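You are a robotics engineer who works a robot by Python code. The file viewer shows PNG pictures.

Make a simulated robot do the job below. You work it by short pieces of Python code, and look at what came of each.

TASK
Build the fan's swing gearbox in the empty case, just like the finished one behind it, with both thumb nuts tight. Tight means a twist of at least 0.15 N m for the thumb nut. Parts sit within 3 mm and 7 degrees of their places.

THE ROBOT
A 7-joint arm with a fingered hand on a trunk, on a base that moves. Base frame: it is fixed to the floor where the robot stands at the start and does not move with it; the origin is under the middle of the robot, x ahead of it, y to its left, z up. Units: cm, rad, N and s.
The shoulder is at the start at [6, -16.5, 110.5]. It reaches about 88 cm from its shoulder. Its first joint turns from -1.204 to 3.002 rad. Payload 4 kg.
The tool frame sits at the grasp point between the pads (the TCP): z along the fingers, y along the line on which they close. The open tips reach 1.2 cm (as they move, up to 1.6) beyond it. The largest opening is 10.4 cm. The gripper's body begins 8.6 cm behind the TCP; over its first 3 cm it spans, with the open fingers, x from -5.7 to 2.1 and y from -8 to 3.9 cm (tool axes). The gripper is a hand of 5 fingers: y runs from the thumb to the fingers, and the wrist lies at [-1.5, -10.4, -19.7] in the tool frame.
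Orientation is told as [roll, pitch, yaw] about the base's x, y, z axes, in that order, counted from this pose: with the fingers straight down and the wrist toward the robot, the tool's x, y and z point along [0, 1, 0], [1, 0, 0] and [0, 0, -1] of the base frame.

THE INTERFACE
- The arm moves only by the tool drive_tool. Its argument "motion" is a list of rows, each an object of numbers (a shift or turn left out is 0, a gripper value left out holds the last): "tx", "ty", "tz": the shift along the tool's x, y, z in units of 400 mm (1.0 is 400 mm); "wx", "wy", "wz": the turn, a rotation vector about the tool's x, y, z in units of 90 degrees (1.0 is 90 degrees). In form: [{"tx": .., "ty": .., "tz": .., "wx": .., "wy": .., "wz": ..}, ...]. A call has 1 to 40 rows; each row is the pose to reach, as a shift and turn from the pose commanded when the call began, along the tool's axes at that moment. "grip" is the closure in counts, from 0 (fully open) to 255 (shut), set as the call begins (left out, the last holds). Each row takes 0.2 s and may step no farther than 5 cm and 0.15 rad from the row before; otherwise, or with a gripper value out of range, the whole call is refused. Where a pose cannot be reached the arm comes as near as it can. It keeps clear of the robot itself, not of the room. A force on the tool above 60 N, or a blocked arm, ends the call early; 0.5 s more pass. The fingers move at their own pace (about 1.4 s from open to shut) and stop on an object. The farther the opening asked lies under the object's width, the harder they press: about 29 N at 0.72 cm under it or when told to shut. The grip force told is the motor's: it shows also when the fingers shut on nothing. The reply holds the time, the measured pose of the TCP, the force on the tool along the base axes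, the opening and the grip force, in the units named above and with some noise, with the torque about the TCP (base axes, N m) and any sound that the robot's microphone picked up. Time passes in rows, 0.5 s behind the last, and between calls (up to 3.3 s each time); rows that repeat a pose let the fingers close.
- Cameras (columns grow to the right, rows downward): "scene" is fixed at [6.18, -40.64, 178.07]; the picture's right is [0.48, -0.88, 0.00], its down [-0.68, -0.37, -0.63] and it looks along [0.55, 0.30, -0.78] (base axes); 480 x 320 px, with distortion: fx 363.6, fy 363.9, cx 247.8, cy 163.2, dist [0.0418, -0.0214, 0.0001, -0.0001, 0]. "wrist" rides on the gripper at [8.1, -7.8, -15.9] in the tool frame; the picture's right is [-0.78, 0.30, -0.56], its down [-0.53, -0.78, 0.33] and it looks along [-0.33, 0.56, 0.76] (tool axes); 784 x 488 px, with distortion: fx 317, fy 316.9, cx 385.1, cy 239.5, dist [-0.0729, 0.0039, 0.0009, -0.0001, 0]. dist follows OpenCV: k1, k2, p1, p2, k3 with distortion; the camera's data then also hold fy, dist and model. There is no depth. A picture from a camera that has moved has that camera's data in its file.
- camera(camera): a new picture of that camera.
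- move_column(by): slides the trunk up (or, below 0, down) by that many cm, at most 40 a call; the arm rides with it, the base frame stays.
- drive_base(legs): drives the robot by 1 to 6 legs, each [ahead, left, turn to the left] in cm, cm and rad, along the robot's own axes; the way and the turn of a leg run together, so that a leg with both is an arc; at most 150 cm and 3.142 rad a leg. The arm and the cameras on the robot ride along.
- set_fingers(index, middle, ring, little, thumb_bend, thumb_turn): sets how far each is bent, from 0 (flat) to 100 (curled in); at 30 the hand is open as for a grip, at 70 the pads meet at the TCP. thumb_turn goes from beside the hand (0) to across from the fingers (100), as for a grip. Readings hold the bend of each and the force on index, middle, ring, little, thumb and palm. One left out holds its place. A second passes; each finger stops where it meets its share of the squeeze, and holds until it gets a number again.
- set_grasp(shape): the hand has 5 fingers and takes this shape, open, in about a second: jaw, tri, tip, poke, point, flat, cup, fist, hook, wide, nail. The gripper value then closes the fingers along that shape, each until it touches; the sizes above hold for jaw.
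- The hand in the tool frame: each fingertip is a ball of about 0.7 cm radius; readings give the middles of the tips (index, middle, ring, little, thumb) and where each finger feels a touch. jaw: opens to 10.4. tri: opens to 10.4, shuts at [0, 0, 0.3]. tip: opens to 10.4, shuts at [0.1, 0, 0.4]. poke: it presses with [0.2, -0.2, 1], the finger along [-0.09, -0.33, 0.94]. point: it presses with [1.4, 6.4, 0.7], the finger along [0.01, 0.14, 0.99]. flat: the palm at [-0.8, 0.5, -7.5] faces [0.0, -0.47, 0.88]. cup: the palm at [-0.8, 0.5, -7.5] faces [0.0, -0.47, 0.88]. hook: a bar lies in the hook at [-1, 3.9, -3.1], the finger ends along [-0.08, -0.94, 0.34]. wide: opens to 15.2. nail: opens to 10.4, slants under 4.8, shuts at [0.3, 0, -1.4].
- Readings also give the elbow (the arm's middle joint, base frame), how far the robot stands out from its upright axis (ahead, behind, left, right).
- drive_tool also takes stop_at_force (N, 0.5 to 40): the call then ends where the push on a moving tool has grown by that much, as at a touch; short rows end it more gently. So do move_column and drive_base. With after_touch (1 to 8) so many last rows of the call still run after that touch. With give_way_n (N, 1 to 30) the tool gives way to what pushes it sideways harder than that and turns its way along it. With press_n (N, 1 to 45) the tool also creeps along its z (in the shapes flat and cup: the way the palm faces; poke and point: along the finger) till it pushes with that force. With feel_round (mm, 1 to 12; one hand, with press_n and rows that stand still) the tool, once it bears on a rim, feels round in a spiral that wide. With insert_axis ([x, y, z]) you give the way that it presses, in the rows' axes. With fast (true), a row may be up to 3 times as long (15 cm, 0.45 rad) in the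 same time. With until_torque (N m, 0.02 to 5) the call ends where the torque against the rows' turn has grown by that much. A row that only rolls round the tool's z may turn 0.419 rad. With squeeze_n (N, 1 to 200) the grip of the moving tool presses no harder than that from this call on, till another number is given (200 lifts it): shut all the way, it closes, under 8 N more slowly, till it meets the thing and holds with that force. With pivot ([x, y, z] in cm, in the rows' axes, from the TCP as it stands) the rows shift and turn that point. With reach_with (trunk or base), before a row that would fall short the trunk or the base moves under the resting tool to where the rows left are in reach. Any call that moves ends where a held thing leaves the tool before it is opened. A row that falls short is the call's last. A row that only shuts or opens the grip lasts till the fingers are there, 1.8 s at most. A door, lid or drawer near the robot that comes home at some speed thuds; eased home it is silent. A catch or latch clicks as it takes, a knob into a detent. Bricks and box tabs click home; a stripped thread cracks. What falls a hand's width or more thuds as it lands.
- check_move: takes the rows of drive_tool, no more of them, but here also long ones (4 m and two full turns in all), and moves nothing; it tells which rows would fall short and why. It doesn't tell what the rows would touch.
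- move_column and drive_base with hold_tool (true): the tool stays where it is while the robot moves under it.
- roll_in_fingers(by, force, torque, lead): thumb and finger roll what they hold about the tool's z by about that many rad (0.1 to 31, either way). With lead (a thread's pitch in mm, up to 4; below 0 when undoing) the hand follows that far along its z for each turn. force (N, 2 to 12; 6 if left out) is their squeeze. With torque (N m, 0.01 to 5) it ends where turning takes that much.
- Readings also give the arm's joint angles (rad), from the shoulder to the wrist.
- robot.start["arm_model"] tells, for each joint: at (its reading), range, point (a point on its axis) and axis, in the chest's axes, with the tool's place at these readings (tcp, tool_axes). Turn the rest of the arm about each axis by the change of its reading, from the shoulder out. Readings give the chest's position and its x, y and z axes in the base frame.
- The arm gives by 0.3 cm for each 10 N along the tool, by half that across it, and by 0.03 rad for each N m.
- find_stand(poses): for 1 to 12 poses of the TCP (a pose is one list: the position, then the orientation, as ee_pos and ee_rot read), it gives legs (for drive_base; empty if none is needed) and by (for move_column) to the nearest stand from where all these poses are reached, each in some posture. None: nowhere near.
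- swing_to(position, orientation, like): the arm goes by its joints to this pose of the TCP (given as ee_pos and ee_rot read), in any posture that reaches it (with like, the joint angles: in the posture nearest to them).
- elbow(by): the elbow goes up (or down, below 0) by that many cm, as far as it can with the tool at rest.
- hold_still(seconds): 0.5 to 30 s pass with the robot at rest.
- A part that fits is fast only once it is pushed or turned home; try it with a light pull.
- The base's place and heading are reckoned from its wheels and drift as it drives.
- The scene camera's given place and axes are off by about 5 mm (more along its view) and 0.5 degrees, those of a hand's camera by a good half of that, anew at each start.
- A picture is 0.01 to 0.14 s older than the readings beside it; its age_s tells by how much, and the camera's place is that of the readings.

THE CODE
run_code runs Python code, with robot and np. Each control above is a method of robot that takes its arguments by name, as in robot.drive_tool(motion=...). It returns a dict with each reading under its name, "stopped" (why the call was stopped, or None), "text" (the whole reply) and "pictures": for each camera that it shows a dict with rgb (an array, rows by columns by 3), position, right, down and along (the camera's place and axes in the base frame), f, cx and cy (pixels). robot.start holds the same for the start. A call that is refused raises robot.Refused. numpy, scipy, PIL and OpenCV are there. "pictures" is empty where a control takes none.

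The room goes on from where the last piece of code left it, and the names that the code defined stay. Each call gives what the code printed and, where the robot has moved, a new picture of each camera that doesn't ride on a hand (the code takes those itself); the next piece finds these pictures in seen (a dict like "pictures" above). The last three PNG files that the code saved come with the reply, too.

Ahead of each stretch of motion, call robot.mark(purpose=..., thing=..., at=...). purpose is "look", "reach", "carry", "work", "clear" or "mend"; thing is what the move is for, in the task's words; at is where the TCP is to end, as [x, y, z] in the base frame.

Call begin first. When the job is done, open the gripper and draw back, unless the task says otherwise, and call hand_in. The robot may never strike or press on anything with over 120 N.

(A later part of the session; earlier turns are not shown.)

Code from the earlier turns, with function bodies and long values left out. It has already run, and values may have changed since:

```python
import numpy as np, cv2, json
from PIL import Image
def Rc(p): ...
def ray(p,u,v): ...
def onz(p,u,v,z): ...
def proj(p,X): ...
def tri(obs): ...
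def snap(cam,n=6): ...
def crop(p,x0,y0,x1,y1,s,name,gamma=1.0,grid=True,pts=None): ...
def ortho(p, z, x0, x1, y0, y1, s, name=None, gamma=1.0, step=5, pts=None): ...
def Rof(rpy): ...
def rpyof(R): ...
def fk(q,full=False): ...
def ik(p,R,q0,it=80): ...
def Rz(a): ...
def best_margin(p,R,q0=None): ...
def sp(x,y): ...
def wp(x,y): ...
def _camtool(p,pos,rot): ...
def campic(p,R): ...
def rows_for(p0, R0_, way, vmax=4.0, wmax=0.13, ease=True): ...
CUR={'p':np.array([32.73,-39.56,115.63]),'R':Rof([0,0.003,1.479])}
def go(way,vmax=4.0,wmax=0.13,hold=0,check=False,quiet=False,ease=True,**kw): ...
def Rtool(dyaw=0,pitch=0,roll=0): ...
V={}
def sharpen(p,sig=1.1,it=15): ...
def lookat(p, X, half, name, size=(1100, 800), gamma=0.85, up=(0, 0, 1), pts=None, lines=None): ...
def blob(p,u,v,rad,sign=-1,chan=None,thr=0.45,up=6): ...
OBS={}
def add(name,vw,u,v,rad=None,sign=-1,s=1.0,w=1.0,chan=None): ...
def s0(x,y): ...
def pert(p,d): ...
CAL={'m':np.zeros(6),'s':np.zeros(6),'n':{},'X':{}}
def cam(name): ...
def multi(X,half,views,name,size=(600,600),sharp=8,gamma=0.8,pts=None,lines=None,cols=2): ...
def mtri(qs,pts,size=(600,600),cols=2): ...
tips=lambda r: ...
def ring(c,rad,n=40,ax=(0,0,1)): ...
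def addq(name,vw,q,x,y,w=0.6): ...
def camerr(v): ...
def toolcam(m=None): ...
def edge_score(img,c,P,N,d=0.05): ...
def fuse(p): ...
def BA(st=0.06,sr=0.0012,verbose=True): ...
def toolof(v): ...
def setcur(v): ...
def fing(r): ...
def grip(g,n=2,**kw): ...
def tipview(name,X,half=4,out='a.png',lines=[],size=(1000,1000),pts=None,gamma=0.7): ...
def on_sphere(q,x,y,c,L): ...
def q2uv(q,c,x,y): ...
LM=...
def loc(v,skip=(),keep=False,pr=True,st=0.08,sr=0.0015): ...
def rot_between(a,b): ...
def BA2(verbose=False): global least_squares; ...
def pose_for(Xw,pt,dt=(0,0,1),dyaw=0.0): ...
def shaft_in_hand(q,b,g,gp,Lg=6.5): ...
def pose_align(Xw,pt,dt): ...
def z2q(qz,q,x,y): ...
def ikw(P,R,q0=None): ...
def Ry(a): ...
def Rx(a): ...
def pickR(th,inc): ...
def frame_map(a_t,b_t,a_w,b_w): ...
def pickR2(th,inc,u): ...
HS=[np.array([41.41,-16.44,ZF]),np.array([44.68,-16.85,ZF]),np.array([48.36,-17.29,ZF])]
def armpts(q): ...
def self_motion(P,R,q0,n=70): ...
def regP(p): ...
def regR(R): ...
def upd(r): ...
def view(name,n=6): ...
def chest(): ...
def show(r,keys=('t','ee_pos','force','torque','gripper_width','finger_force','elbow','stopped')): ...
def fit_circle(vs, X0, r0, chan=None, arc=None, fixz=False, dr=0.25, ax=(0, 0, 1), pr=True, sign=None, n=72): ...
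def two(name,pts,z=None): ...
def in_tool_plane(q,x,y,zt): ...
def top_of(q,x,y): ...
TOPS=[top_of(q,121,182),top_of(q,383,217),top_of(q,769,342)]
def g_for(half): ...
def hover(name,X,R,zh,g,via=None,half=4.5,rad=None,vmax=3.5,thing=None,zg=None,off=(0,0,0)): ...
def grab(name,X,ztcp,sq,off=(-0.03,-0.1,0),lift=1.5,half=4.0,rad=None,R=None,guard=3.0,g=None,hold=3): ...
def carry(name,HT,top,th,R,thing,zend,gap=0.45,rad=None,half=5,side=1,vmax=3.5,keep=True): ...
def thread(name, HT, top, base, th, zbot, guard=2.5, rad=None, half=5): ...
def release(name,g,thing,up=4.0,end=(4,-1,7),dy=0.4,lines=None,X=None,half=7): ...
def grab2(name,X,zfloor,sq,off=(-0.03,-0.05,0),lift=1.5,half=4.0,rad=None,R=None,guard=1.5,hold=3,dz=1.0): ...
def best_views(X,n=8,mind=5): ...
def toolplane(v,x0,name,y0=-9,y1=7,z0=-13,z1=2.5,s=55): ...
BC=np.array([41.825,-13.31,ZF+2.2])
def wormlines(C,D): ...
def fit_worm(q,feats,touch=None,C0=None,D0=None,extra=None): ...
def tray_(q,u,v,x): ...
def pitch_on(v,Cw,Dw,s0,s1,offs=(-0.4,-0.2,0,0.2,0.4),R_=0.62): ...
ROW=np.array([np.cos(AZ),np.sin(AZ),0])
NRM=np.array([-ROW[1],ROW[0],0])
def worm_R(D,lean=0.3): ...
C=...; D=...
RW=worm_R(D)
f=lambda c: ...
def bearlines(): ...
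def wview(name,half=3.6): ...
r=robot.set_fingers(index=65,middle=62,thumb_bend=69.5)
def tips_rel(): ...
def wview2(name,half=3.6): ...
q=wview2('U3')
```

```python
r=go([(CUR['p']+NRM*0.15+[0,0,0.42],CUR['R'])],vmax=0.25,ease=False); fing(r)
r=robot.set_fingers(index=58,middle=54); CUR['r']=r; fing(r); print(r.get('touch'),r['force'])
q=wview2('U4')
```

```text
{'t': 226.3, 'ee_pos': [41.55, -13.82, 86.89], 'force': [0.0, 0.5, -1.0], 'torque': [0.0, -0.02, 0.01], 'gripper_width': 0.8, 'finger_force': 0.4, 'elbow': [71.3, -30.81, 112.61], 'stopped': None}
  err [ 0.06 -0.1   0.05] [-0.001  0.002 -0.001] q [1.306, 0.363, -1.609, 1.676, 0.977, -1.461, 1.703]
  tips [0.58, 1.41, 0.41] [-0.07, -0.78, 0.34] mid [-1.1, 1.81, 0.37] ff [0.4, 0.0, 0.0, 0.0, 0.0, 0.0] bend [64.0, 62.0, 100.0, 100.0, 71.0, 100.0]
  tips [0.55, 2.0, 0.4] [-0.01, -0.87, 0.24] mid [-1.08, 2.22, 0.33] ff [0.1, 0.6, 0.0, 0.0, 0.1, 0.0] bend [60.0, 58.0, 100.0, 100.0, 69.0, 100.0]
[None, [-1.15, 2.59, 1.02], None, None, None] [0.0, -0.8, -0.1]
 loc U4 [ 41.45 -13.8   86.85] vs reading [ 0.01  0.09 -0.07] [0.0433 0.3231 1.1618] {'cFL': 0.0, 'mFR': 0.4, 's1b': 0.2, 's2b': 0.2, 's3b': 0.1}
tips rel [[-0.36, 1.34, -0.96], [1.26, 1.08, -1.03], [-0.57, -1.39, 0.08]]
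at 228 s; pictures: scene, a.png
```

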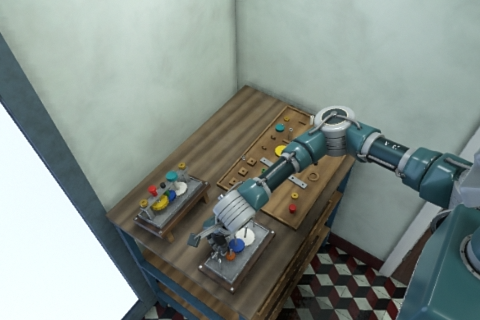

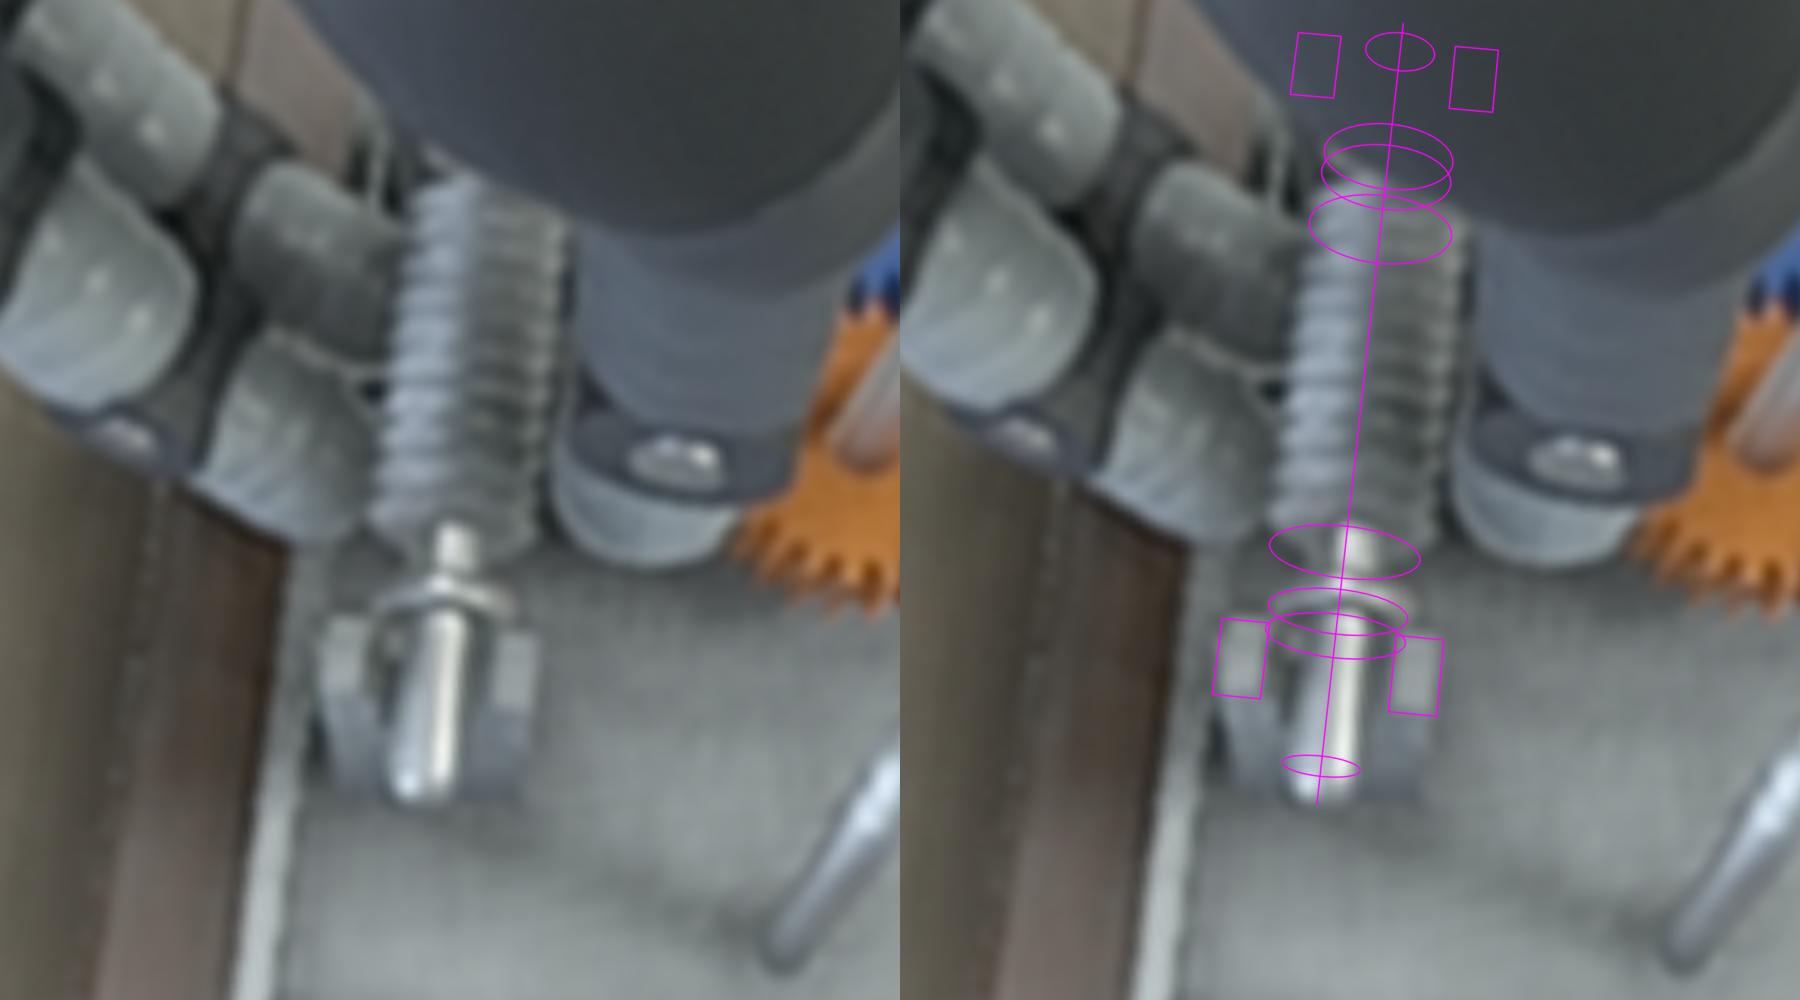

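```python
p0=CUR['p'].copy(); R0=CUR['R'].copy()
r=go([(p0+NRM*0.15+[0,0,0.45],R0),(p0+NRM*0.45+[0,0,1.5],R0)],vmax=0.3,ease=False,quiet=True); fing(r)
r=go([(p0+NRM*0.8+[0,0,5.0],R0),(np.array([47,-13.5,94.0]),Rtool(-0.1,0.1))],vmax=2.5); fing(r)
p=view('U5',12); loc('U5',keep=True)
q=lookat(sharpen(cam('U5'),1,8),BC-NRM*1.0,5.5,'a.png',(900,900),0.75,lines=wormlines(BC,ROW)+bearlines(),pts=list(TOPS))
Image.fromarray(np.hstack([q['rgb'],q['drawn']])).save('a.png')
```

```text
tips [0.63, 2.37, 0.4] [-0.03, -1.0, 0.25] mid [-1.09, 2.79, 0.47] ff [0.0, 0.1, 0.0, 0.0, 0.0, 0.0] bend [57.0, 54.0, 100.0, 100.0, 69.0, 100.0]
{'t': 234.0, 'ee_pos': [41.69, -18.19, 94.67], 'force': [0.4, -0.5, -0.3], 'torque': [-0.03, 0.01, -0.03], 'gripper_width': 1.92, 'finger_force': 0.0, 'elbow': [68.12, -28.47, 124.26], 'stopped': None}
  err [-5.31 -4.69  0.67] [-0.274 -0.143 -0.043] q [1.681, 0.262, -1.829, 1.77, 1.33, -1.531, 1.614]
  tips [0.63, 2.37, 0.4] [-0.03, -1.0, 0.25] mid [-1.09, 2.79, 0.47] ff [0.1, 0.0, 0.0, 0.1, 0.0, 0.1] bend [57.0, 54.0, 100.0, 100.0, 69.0, 100.0]
 loc U5 [ 41.48 -17.9   94.65] vs reading [-0.21  0.29 -0.02] [-0.2338  0.0511  0.7614] {'cFL': 0.0}
at 234 s; pictures: scene, a.png
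```

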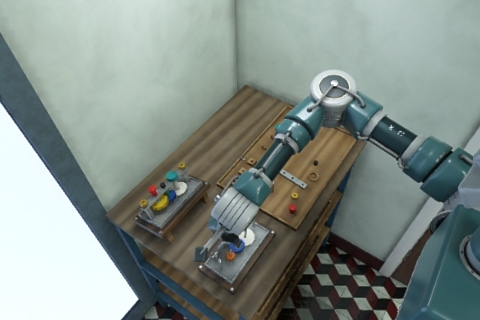

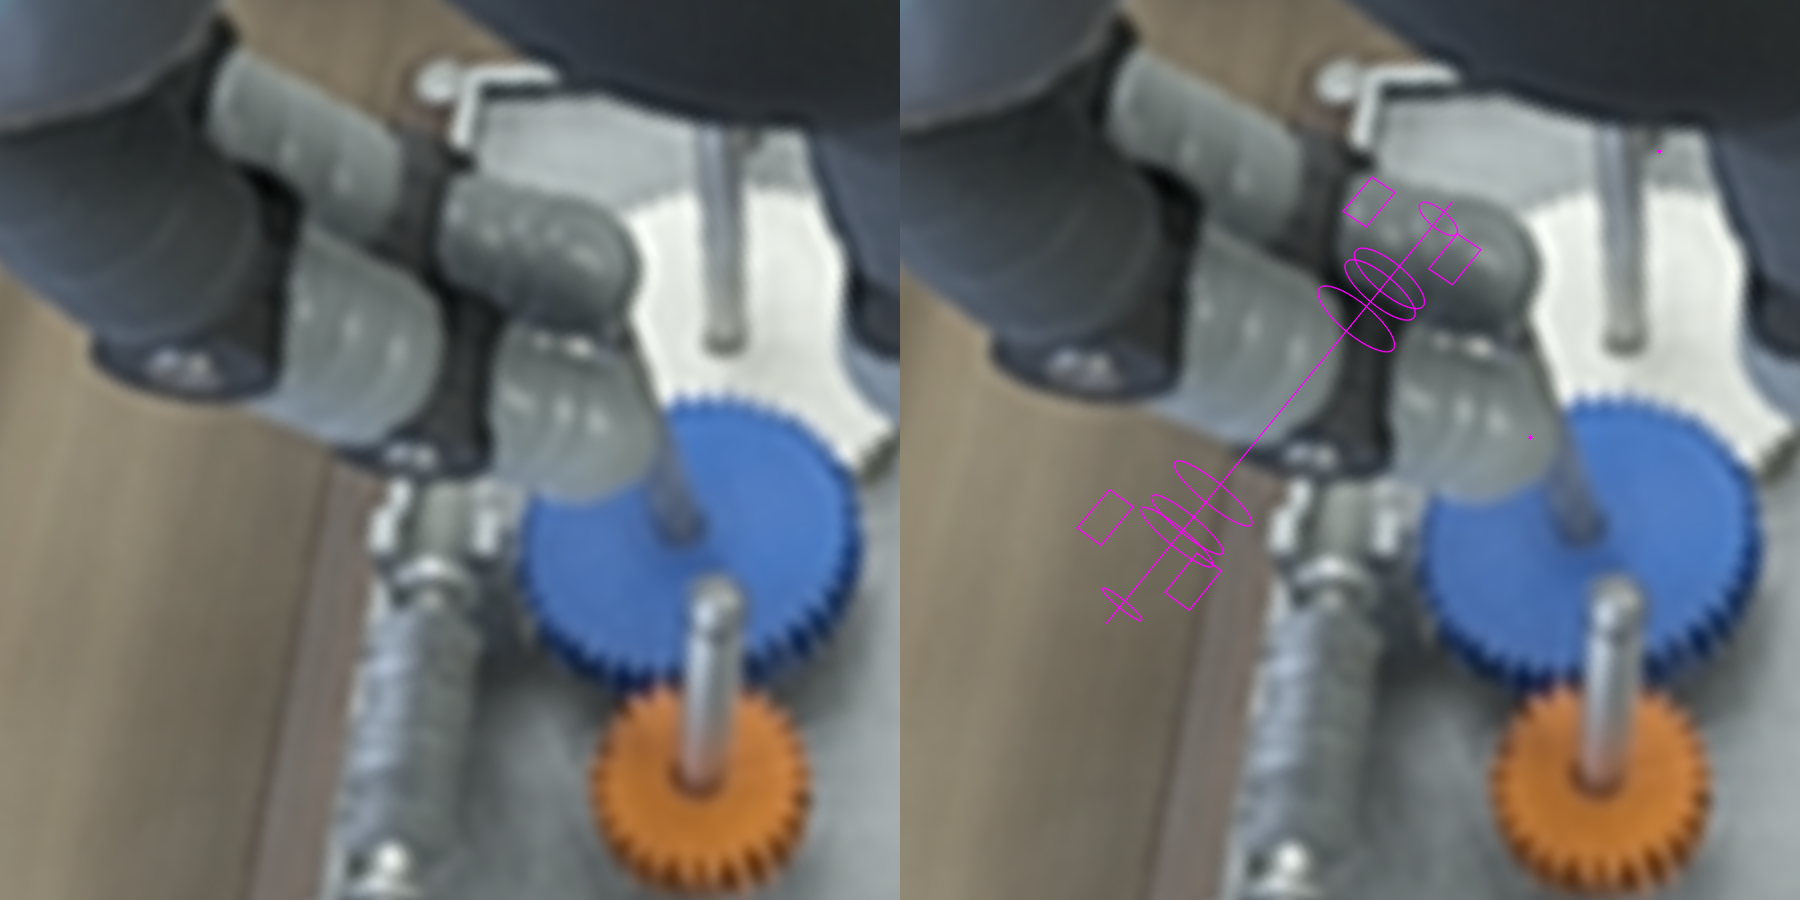

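```python
print(r['text']); print(p0,np.round(rpyof(R0),3))
Image.fromarray((255*(V['U5']['rgb']/255)**0.7).astype(np.uint8)).resize((1568,976)).save('a.png')
```

```text
t: 234.0
ee_pos: [41.69, -18.19, 94.67]
ee_rot: [-0.207, 0.334, 1.292]
force: [0.4, -0.5, -0.3]
torque: [-0.03, 0.01, -0.03]
gripper_width: 1.92
finger_force: 0.0
shape: fingers
bend: [57.0, 54.0, 100.0, 100.0, 69.0, 100.0]
finger forces: [0.1, 0.0, 0.0, 0.1, 0.0, 0.1]
fingertips: [[0.63, 2.37, 0.4], [-1.09, 2.79, 0.47], [-2.47, -0.5, -6.39], [-3.73, -0.57, -6.9], [-0.03, -1.0, 0.25]]
joint angles: [1.681, 0.262, -1.829, 1.77, 1.33, -1.531, 1.614]
elbow: [68.12, -28.47, 124.26]
joints allow a turn about the tool's z of: [1.92, -2.967]
trunk travel left (down, up): [-70.9, 20.1]
robot x, y, heading: [41.51, -65.16, 1.476]
stands out: [54.1, 24.0, 24.0, 29.8]
chest position: [41.56, -65.02, 121.35]
chest axes: [[0.0934, 0.9956, -0.0029], [-0.9956, 0.0934, 0.0013], [0.0016, 0.0027, 1.0]]
stops so far: 1
[ 41.44751592 -13.79578285  86.84932658] [0. 0. 0.]
at 234 s; pictures: a.png
```

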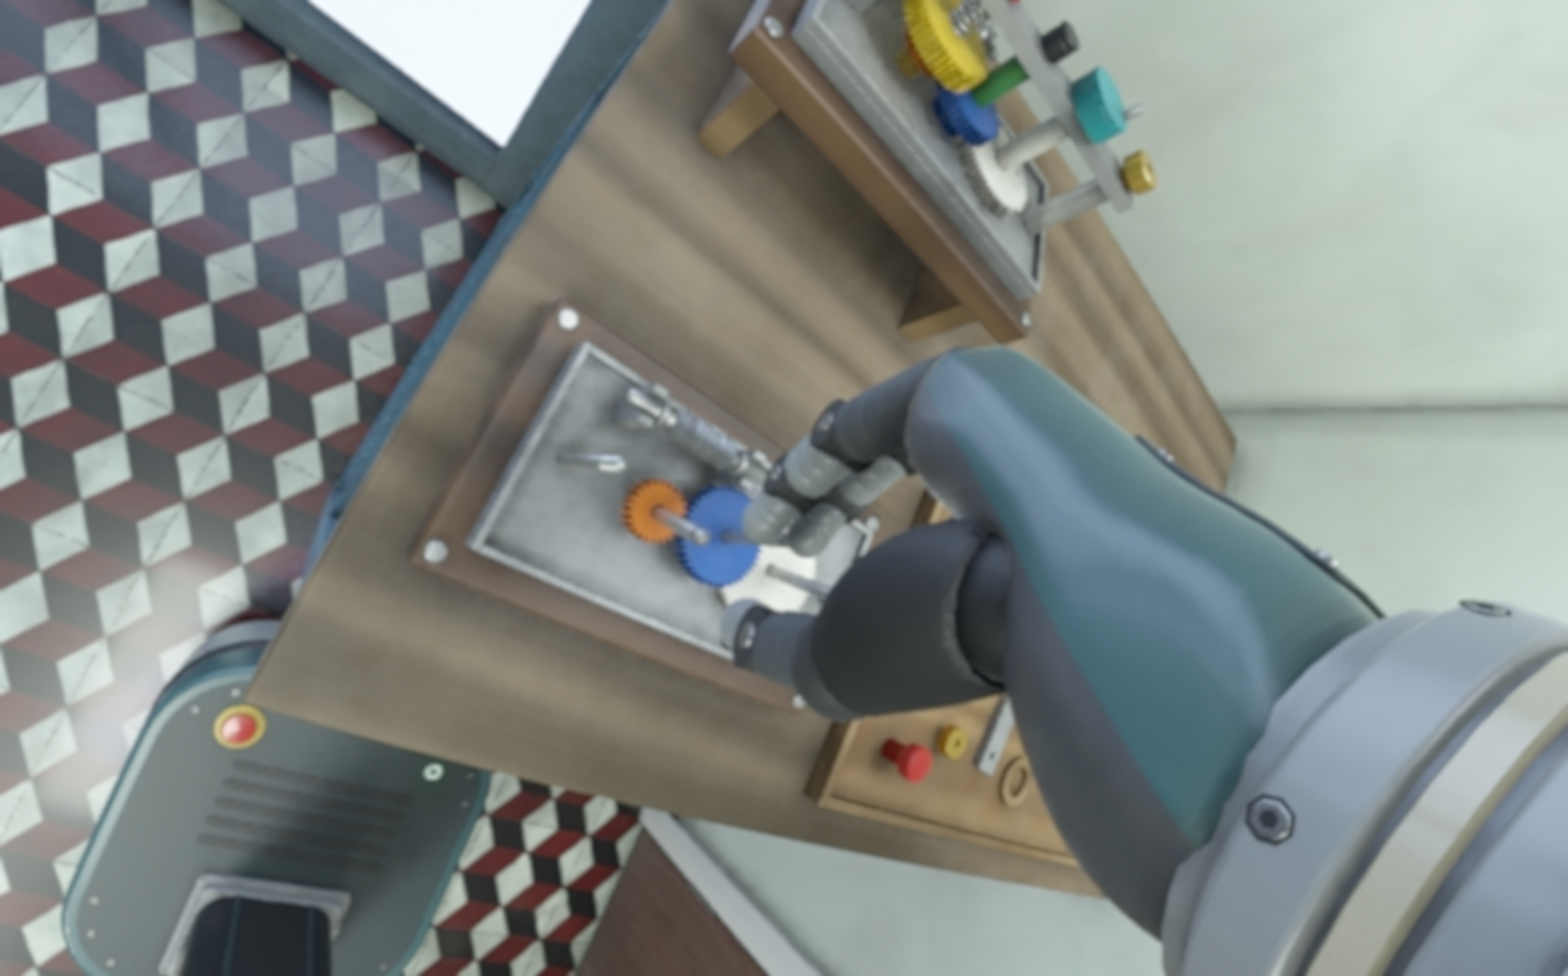

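```python
R0=np.array([[0,1,0],[1,0,0],[0,0,-1]],float)
import types,copy
used=set()
for n,fn in list(globals().items()):
    if isinstance(fn,types.FunctionType) and fn.__globals__ is globals():
        st=[fn.__code__]
        while st:
            cdo=st.pop(); st+=[k for k in cdo.co_consts if isinstance(k,types.CodeType)]
            import dis
            used|={i.argval for i in dis.get_instructions(cdo) if i.opname=='LOAD_GLOBAL'}
gl=[n for n in sorted(used) if n in globals() and not isinstance(globals()[n],(types.FunctionType,types.ModuleType,type))]
print(gl)
upd(CUR['r']); p=view('U5',12); loc('U5',keep=True)
q=lookat(sharpen(cam('U5'),1,8),BC-NRM*1.0,5.5,'a.png',(900,900),0.75,lines=wormlines(BC,ROW)+bearlines(),pts=list(TOPS))
Image.fromarray(np.hstack([q['rgb'],q['drawn']])).save('a.png')
print([k for k in OBS if k[1]=='U5'])
```

```text
['AX', 'AZ', 'BC', 'C', 'CAL', 'CT', 'CUR', 'D', 'HM', 'HS', 'KPRIOR', 'LM', 'NRM', 'OBS', 'PARTS', 'PT', 'R0', 'RCT', 'REG', 'RNG', 'ROW', 'RW', 'SAMEZ', 'TIPOBS', 'TOPS', 'T_R', 'T_tcp', 'V', 'W2', 'YAW', 'YL', 'Z', 'ZTOP', 'az', 'cR', 'cp', 'q_at', 'robot', 'seeds', 'u']
 loc U5 [ 41.66 -18.16  94.62] vs reading [-0.03  0.03 -0.05] [-0.2049  0.3357  1.2969] {'cFL': 0.3, 'mFR': 0.7, 'mFL': 0.3, 'b5': 0.1}
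[('cFL', 'U5'), ('mFR', 'U5'), ('mFL', 'U5'), ('b5', 'U5')]
at 234 s; pictures: a.png
```

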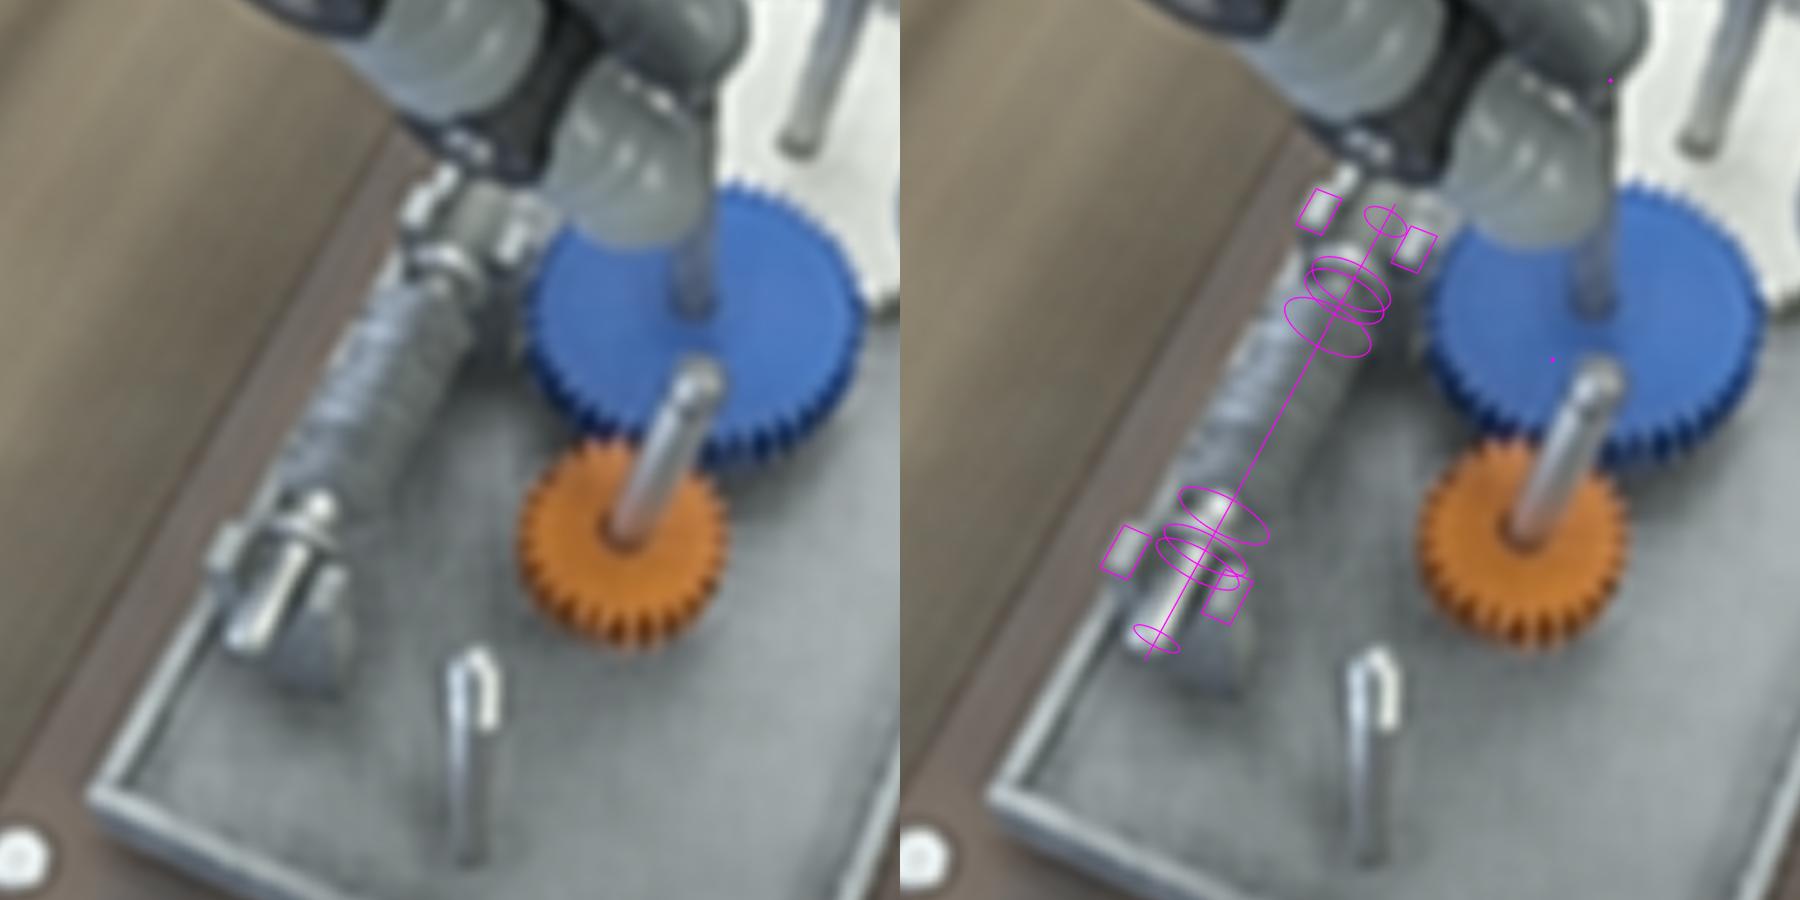

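```python
_K={n:copy.deepcopy(globals()[n]) for n in['AX','AZ','BC','CT','HS','NRM','PT','R0','RCT','ROW','T_R','T_tcp','YAW','Z','ZTOP','q_at','RNG','ZF']}
_go=go
def go(*a,**k):
    for n,v in _K.items(): assert (globals()[n]==v if isinstance(v,dict) else np.allclose(globals()[n],v)),n
    return _go(*a,**k)
TOPS[0]=top_of(q,700,380); print(TOPS[0])
X=np.array([83.28,-13.06,83.8]); print(CAL['X']['yel'])
q=hover('V1',X,Rtool(0.0,-0.02),86.0,g_for(3.7),via=[(np.array([60,-17,95]),Rtool(-0.05,0.1,-0.08))],rad=2.55,thing='the yellow wheel',zg=84.0,vmax=4.0,half=5.5)
```

```text
[ 41.34024733 -17.12341513  90.78      ]
[ 83.25256328 -13.06705227  83.79430915]
{'t': 237.2, 'ee_pos': [83.27, -13.05, 86.09], 'force': [0.2, 0.5, -0.4], 'torque': [0.0, -0.02, 0.0], 'gripper_width': 6.1, 'finger_force': 0.1, 'elbow': [90.77, -51.67, 120.48], 'stopped': None}
  err [-0.01  0.01  0.09] [-0.001  0.001  0.002] q [1.513, 1.25, -1.997, 1.665, 0.965, -0.538, 0.817]
  tips [0.89, 3.64, 0.41] [-0.01, -3.68, 0.3] mid [-0.75, 3.73, 0.36] ff [0.0, 0.0, 0.0, 0.0, 0.0, 0.1] bend [47.0, 47.0, 95.0, 96.0, 46.0, 100.0]
 loc V1 [ 83.12 -13.12  86.06] vs reading [-0.15 -0.07 -0.03] [ 0.0023 -0.0203  1.4846] {'b1': 0.1, 'b2': 0.1, 'b3': 0.3, 'b4': 0.2, 'b5': 0.0, 's1b': 0.2, 's2b': 0.3, 's3b': 0.5}
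at 237 s; pictures: scene, a.png
```

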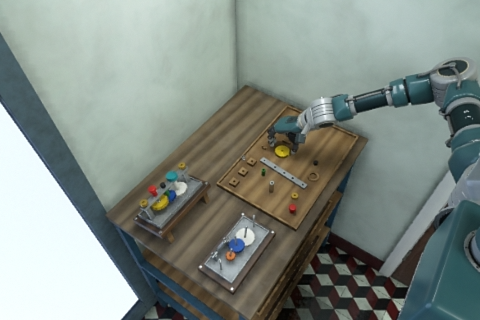

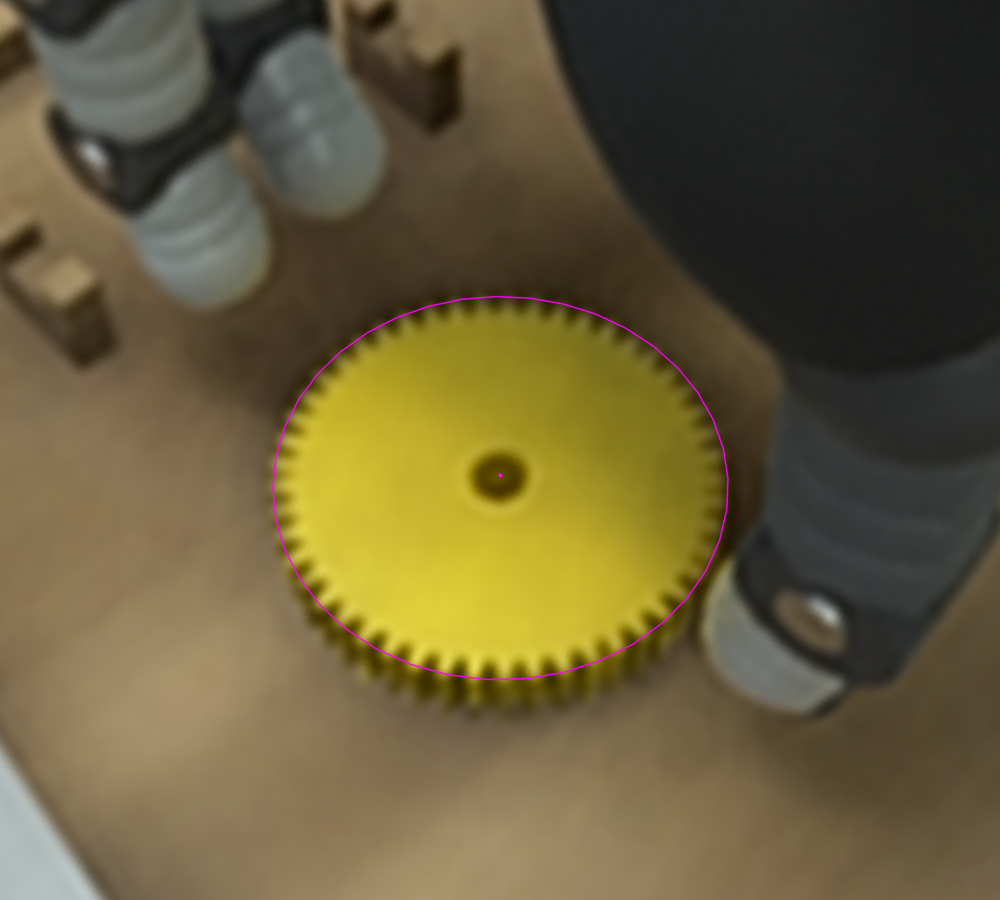

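```python
X=onz(q,499,477,83.8); print(X); LM.pop('yel',None); CUR['thing']='the yellow wheel'
q=grab2('V2',X,82.82,6.0,off=(0.03,-0.12,0),rad=2.55,half=5,guard=2.2,dz=1.15)
```

```text
[ 83.249116   -13.07151387  83.8       ]
{'t': 239.5, 'ee_pos': [83.53, -12.83, 84.02], 'force': [-0.5, 0.3, 0.7], 'torque': [0.0, 0.0, 0.0], 'gripper_width': 6.09, 'finger_force': 0.0, 'elbow': [90.98, -50.52, 119.75], 'stopped': "stopped in row 7: the force on the tool changed by as much as was asked; the commanded pose now lies on the row's line, as far along as the tool got"}
  err [0.24 0.12 0.05] [-0.002 -0.    -0.003] q [1.461, 1.222, -1.991, 1.618, 0.935, -0.494, 0.845]
  tips [0.9, 2.54, 0.32] [0.03, -3.12, 0.32] mid [-0.84, 2.44, 0.42] ff [3.5, 2.2, 0.0, 0.0, 5.8, 0.1] bend [56.0, 57.0, 100.0, 100.0, 54.0, 100.0]
[[0.81, 1.94, 0.41], [-0.66, 1.86, 0.42], None, None, [0.08, -2.61, 0.25]] [-0.1, -0.2, 0.3] [83.5, -12.82, 84.04]
  tips [0.9, 2.54, 0.32] [0.03, -3.12, 0.32] mid [-0.84, 2.44, 0.42] ff [3.5, 2.2, 0.1, 0.1, 5.8, 0.0] bend [56.0, 57.0, 100.0, 100.0, 54.0, 100.0]
[[0.89, 1.97, 0.36], [-0.77, 1.88, 0.4], None, None, [0.1, -2.61, 0.3]] None
 loc V2 [ 83.32 -12.84  85.54] vs reading [-0.05  0.06 -0.04] [ 0.0017 -0.0201  1.4852] {'b1': 0.1, 'b2': 0.1, 'b3': 0.3, 'b4': 0.3, 's1b': 0.2, 's2b': 0.3, 's3b': 0.5}
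at 243 s; pictures: scene, a.png
```

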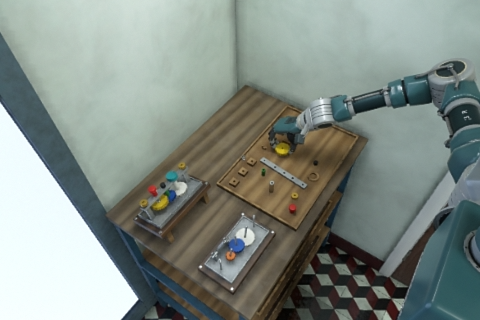

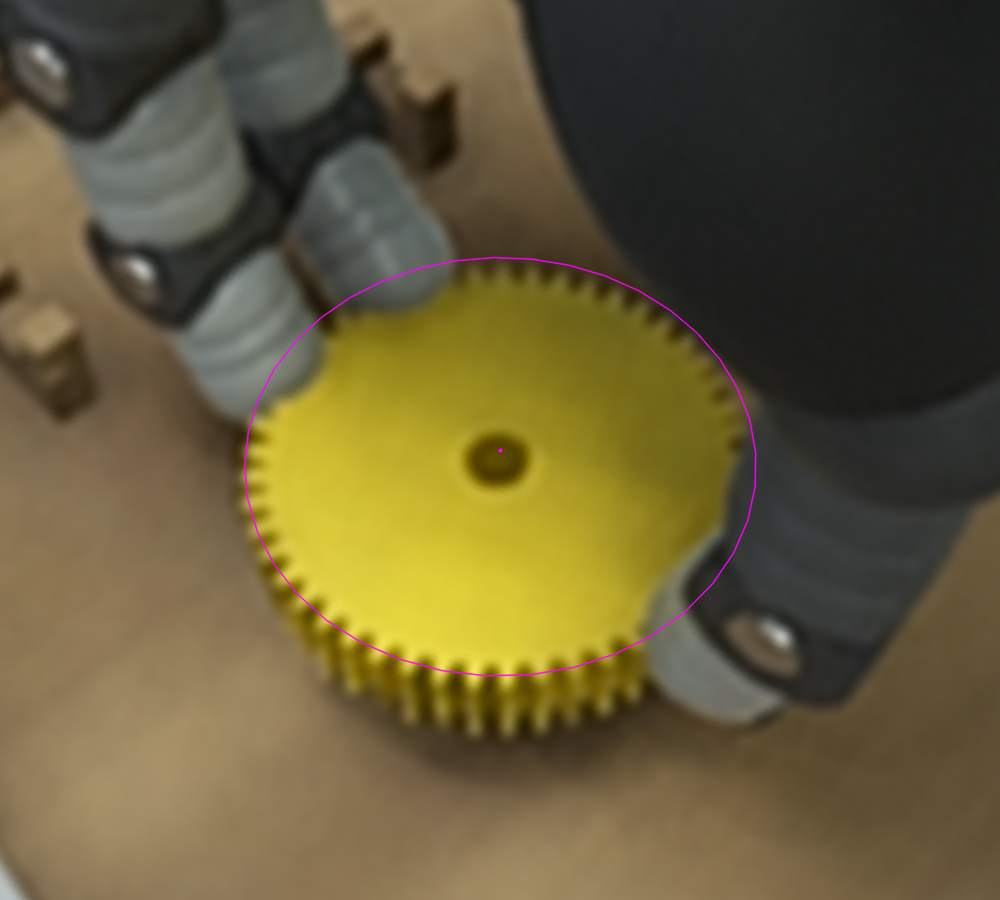

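```python
HT=in_tool_plane(q,496,460,0.24); print(HT)
q=carry('V3',HT,TOPS[0],1.0,Rtool(0.2,-0.02),'the yellow wheel',89.0,rad=2.55,half=5.5,gap=0.7)
```

```text
[ 0.14964321 -0.28256443  0.24      ]
{'t': 246.1, 'ee_pos': [41.39, -16.71, 92.79], 'force': [0.2, -0.3, -1.4], 'torque': [-0.03, 0.0, 0.0], 'gripper_width': 3.86, 'finger_force': 5.7, 'elbow': [74.88, -31.06, 119.43], 'stopped': None}
  err [-0.07  0.12 -0.04] [-0.001 -0.002 -0.009] q [1.515, 0.469, -1.815, 2.054, 0.712, -1.311, 1.581]
  tips [0.9, 2.54, 0.32] [0.03, -3.12, 0.32] mid [-0.84, 2.44, 0.42] ff [3.4, 2.2, 0.0, 0.1, 5.7, 0.0] bend [56.0, 57.0, 100.0, 100.0, 54.0, 100.0]
[[0.83, 2.0, 0.43], [-0.65, 1.91, 0.41], None, None, [0.08, -2.56, 0.25]]
 loc V3 [ 41.39 -16.66  92.77] vs reading [ 0.    0.05 -0.02] [-0.0015 -0.0196  1.6729] {'cFL': 0.0, 'cFR': 0.1, 'mFL': 0.1, 'b3': 0.5}
hole top [ 41.27 -16.95  92.52] target [ 41.34 -17.12  90.78]
at 246 s; pictures: scene, a.png
```

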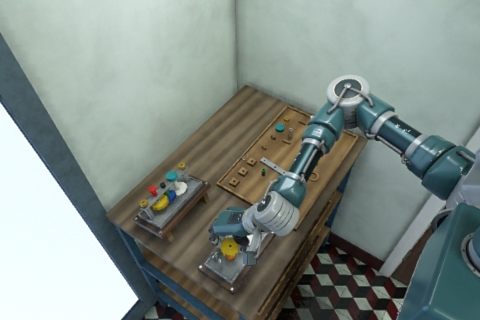

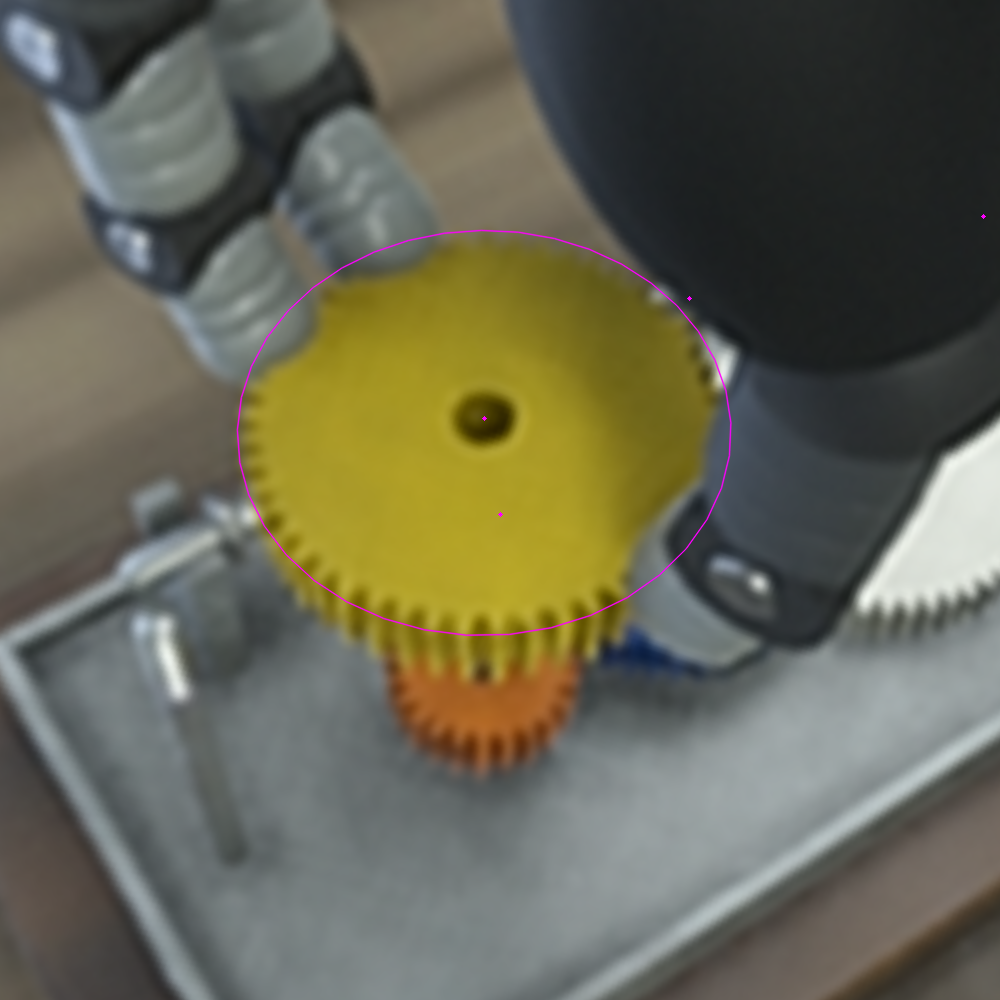

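```python
HT=in_tool_plane(q,484,418,0.24); print(HT)
q=thread('V4',HT,TOPS[0],HS[0],1.0,87.6,guard=2.5,rad=2.55,half=5.5)
```

```text
[ 0.15071388 -0.28629651  0.24      ]
{'t': 249.1, 'ee_pos': [41.62, -16.15, 88.9], 'force': [-1.1, -0.3, -0.5], 'torque': [-0.01, 0.0, -0.03], 'gripper_width': 3.86, 'finger_force': 6.3, 'elbow': [74.93, -31.54, 117.31], 'stopped': None}
  err [ 0.09 -0.01  0.05] [-0.001 -0.001  0.001] q [1.436, 0.464, -1.848, 1.998, 0.621, -1.264, 1.587]
  tips [0.9, 2.54, 0.32] [0.03, -3.12, 0.32] mid [-0.84, 2.44, 0.42] ff [3.5, 2.2, 0.0, 0.1, 5.8, 0.1] bend [56.0, 57.0, 100.0, 100.0, 54.0, 100.0]
 loc V4 [ 41.65 -16.14  88.91] vs reading [0.03 0.01 0.01] [-0.0009 -0.019   1.6737] {'cFL': 0.0, 'mFL': 0.0}
hole top [ 41.53 -16.43  88.66]
at 249 s; pictures: scene, a.png
```

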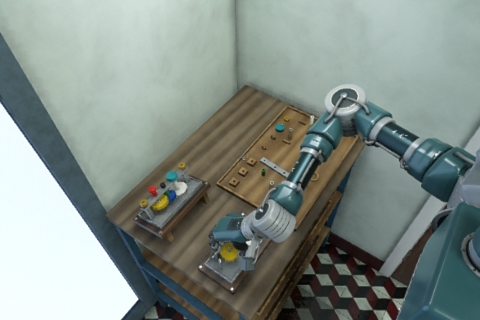

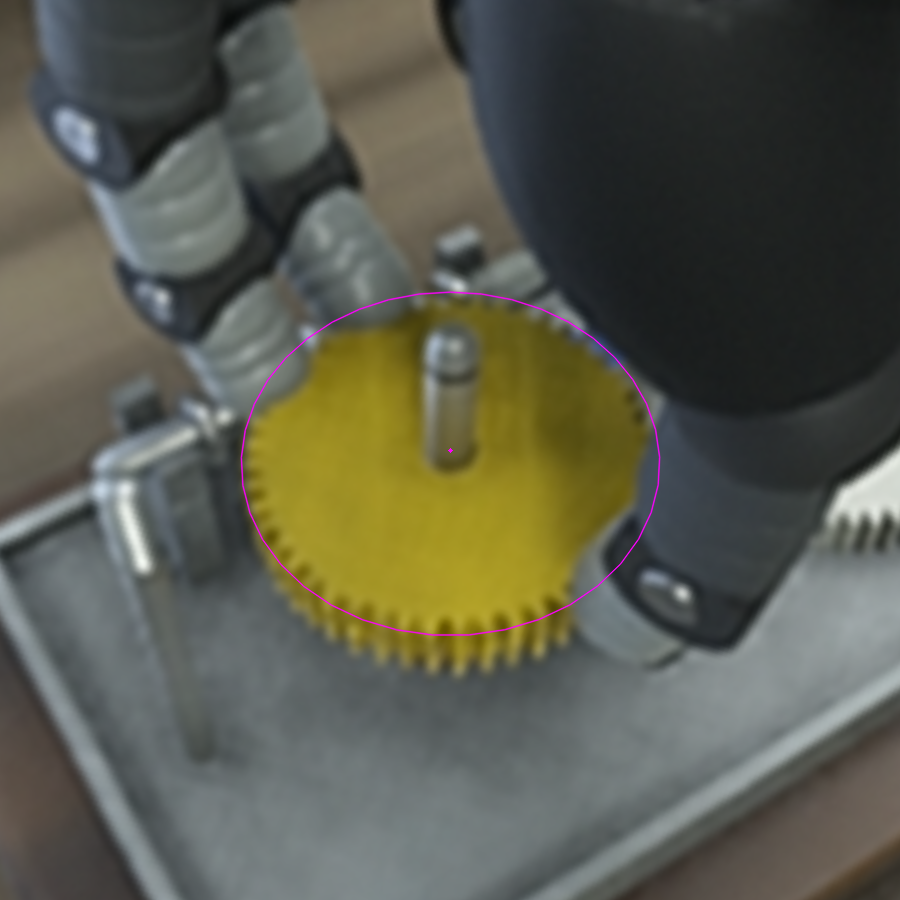

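```python
q=release('V5',g_for(3.25),'the yellow wheel',up=3.5,end=(4,-1,5.5),dy=0.15)
```

```text
{'gripper_width': 5.07, 'force': [0.5, 0.1, 0.6], 'stopped': None}
{'t': 252.3, 'ee_pos': [45.58, -17.23, 94.49], 'force': [0.0, 0.1, -0.6], 'torque': [0.04, 0.01, 0.05], 'gripper_width': 5.07, 'finger_force': 0.0, 'elbow': [78.34, -33.35, 120.9], 'stopped': None}
  err [-0.07 -0.09  0.08] [ 0.002 -0.004  0.001] q [1.564, 0.592, -1.799, 2.126, 0.777, -1.316, 1.546]
 loc V5 [ 45.58 -17.14  94.5 ] vs reading [0.   0.09 0.01] [-0.0036 -0.0029  1.6322] {'cFL': 0.0, 'cFR': 0.3, 'mFL': 0.1, 'b3': 0.2, 'b4': 0.2}
at 252 s; pictures: scene, a.png
```

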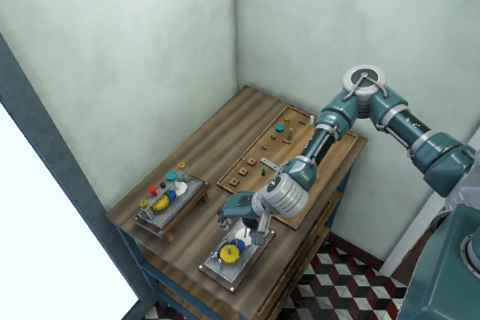

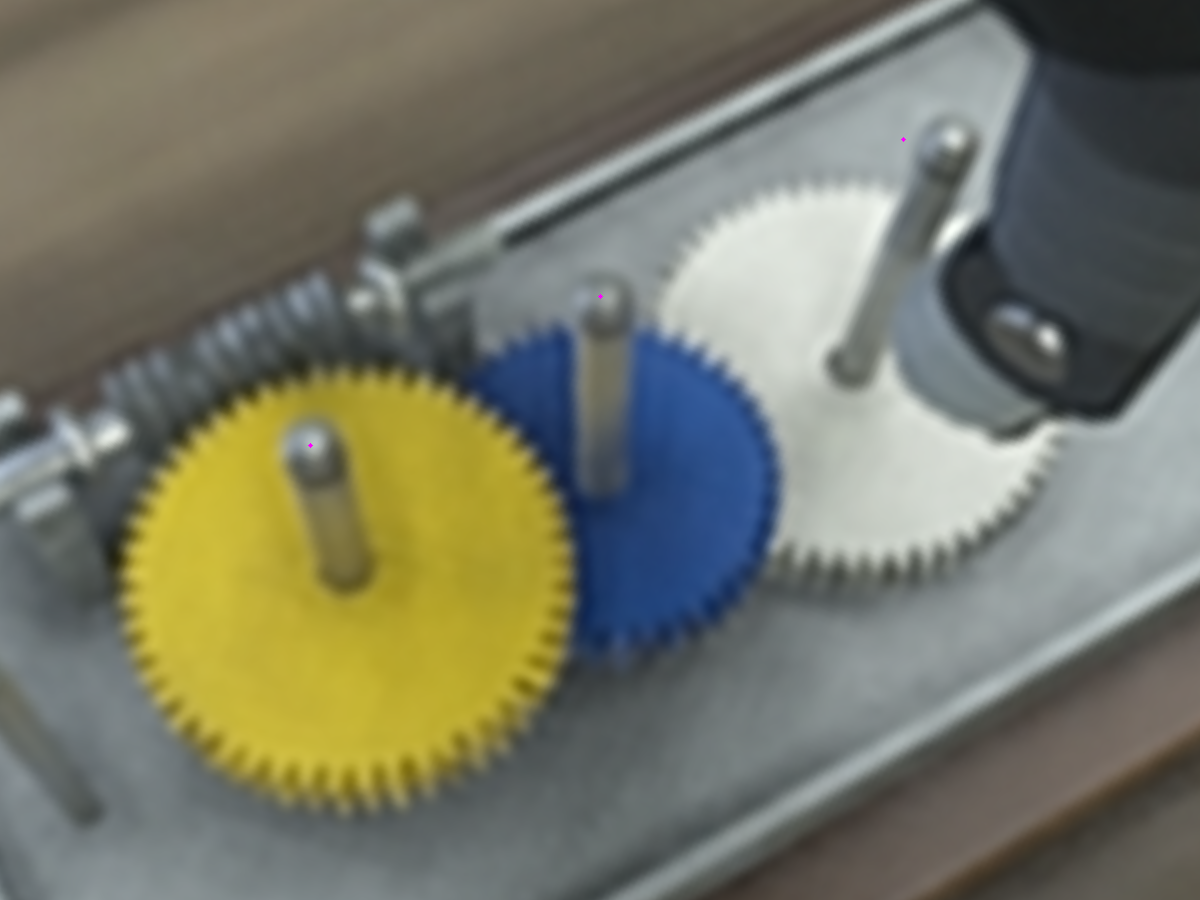

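```python
TOPS[0]=top_of(q,313,448); TOPS[1]=top_of(q,603,300); TOPS[2]=top_of(q,949,144); print(TOPS)
fit_circle(['V5'],[41.41,-16.44,87.32],2.42,chan=(0.5,0.5,-1),fixz=True,sign=-1)
print(np.round(onz(q,345,570,87.32),2))
bv=best_views([74.3,-2.9,84],12); print(bv)
qs=multi([74.3,-2.9,84],2.5,[v for d,v in bv[:6]],'a.png',size=(500,500),sharp=6,cols=3,pts=[np.array([74.3,-2.9,84.5])])
print(best_views([44,8,93],10))
```

```text
[array([ 41.4196015 , -16.48334086,  90.78      ]), array([ 44.67829465, -16.90199813,  90.78      ]), array([ 48.69330208, -17.63240349,  90.78      ])]
  circle [ 41.43 -16.44  87.32] r 2.54 med res 0.023
[ 41.43 -16.36  87.32]
[(17.4, 'J4'), (17.5, 'J3'), (17.9, 'J2'), (18.0, 'J5'), (18.0, 'J6'), (18.9, 'T5'), (18.9, 'T6'), (19.0, 'T4'), (20.0, 'J1'), (20.3, 'T7'), (20.7, 'T3'), (20.8, 'T2')]
[(31.5, 'B'), (34.5, 'J5'), (34.5, 'J6'), (35.1, 'H5'), (35.2, 'H2'), (35.2, 'H2b'), (35.2, 'H4'), (35.2, 'H6'), (35.3, 'H3'), (35.7, 'H10')]
at 252 s; pictures: a.png
```

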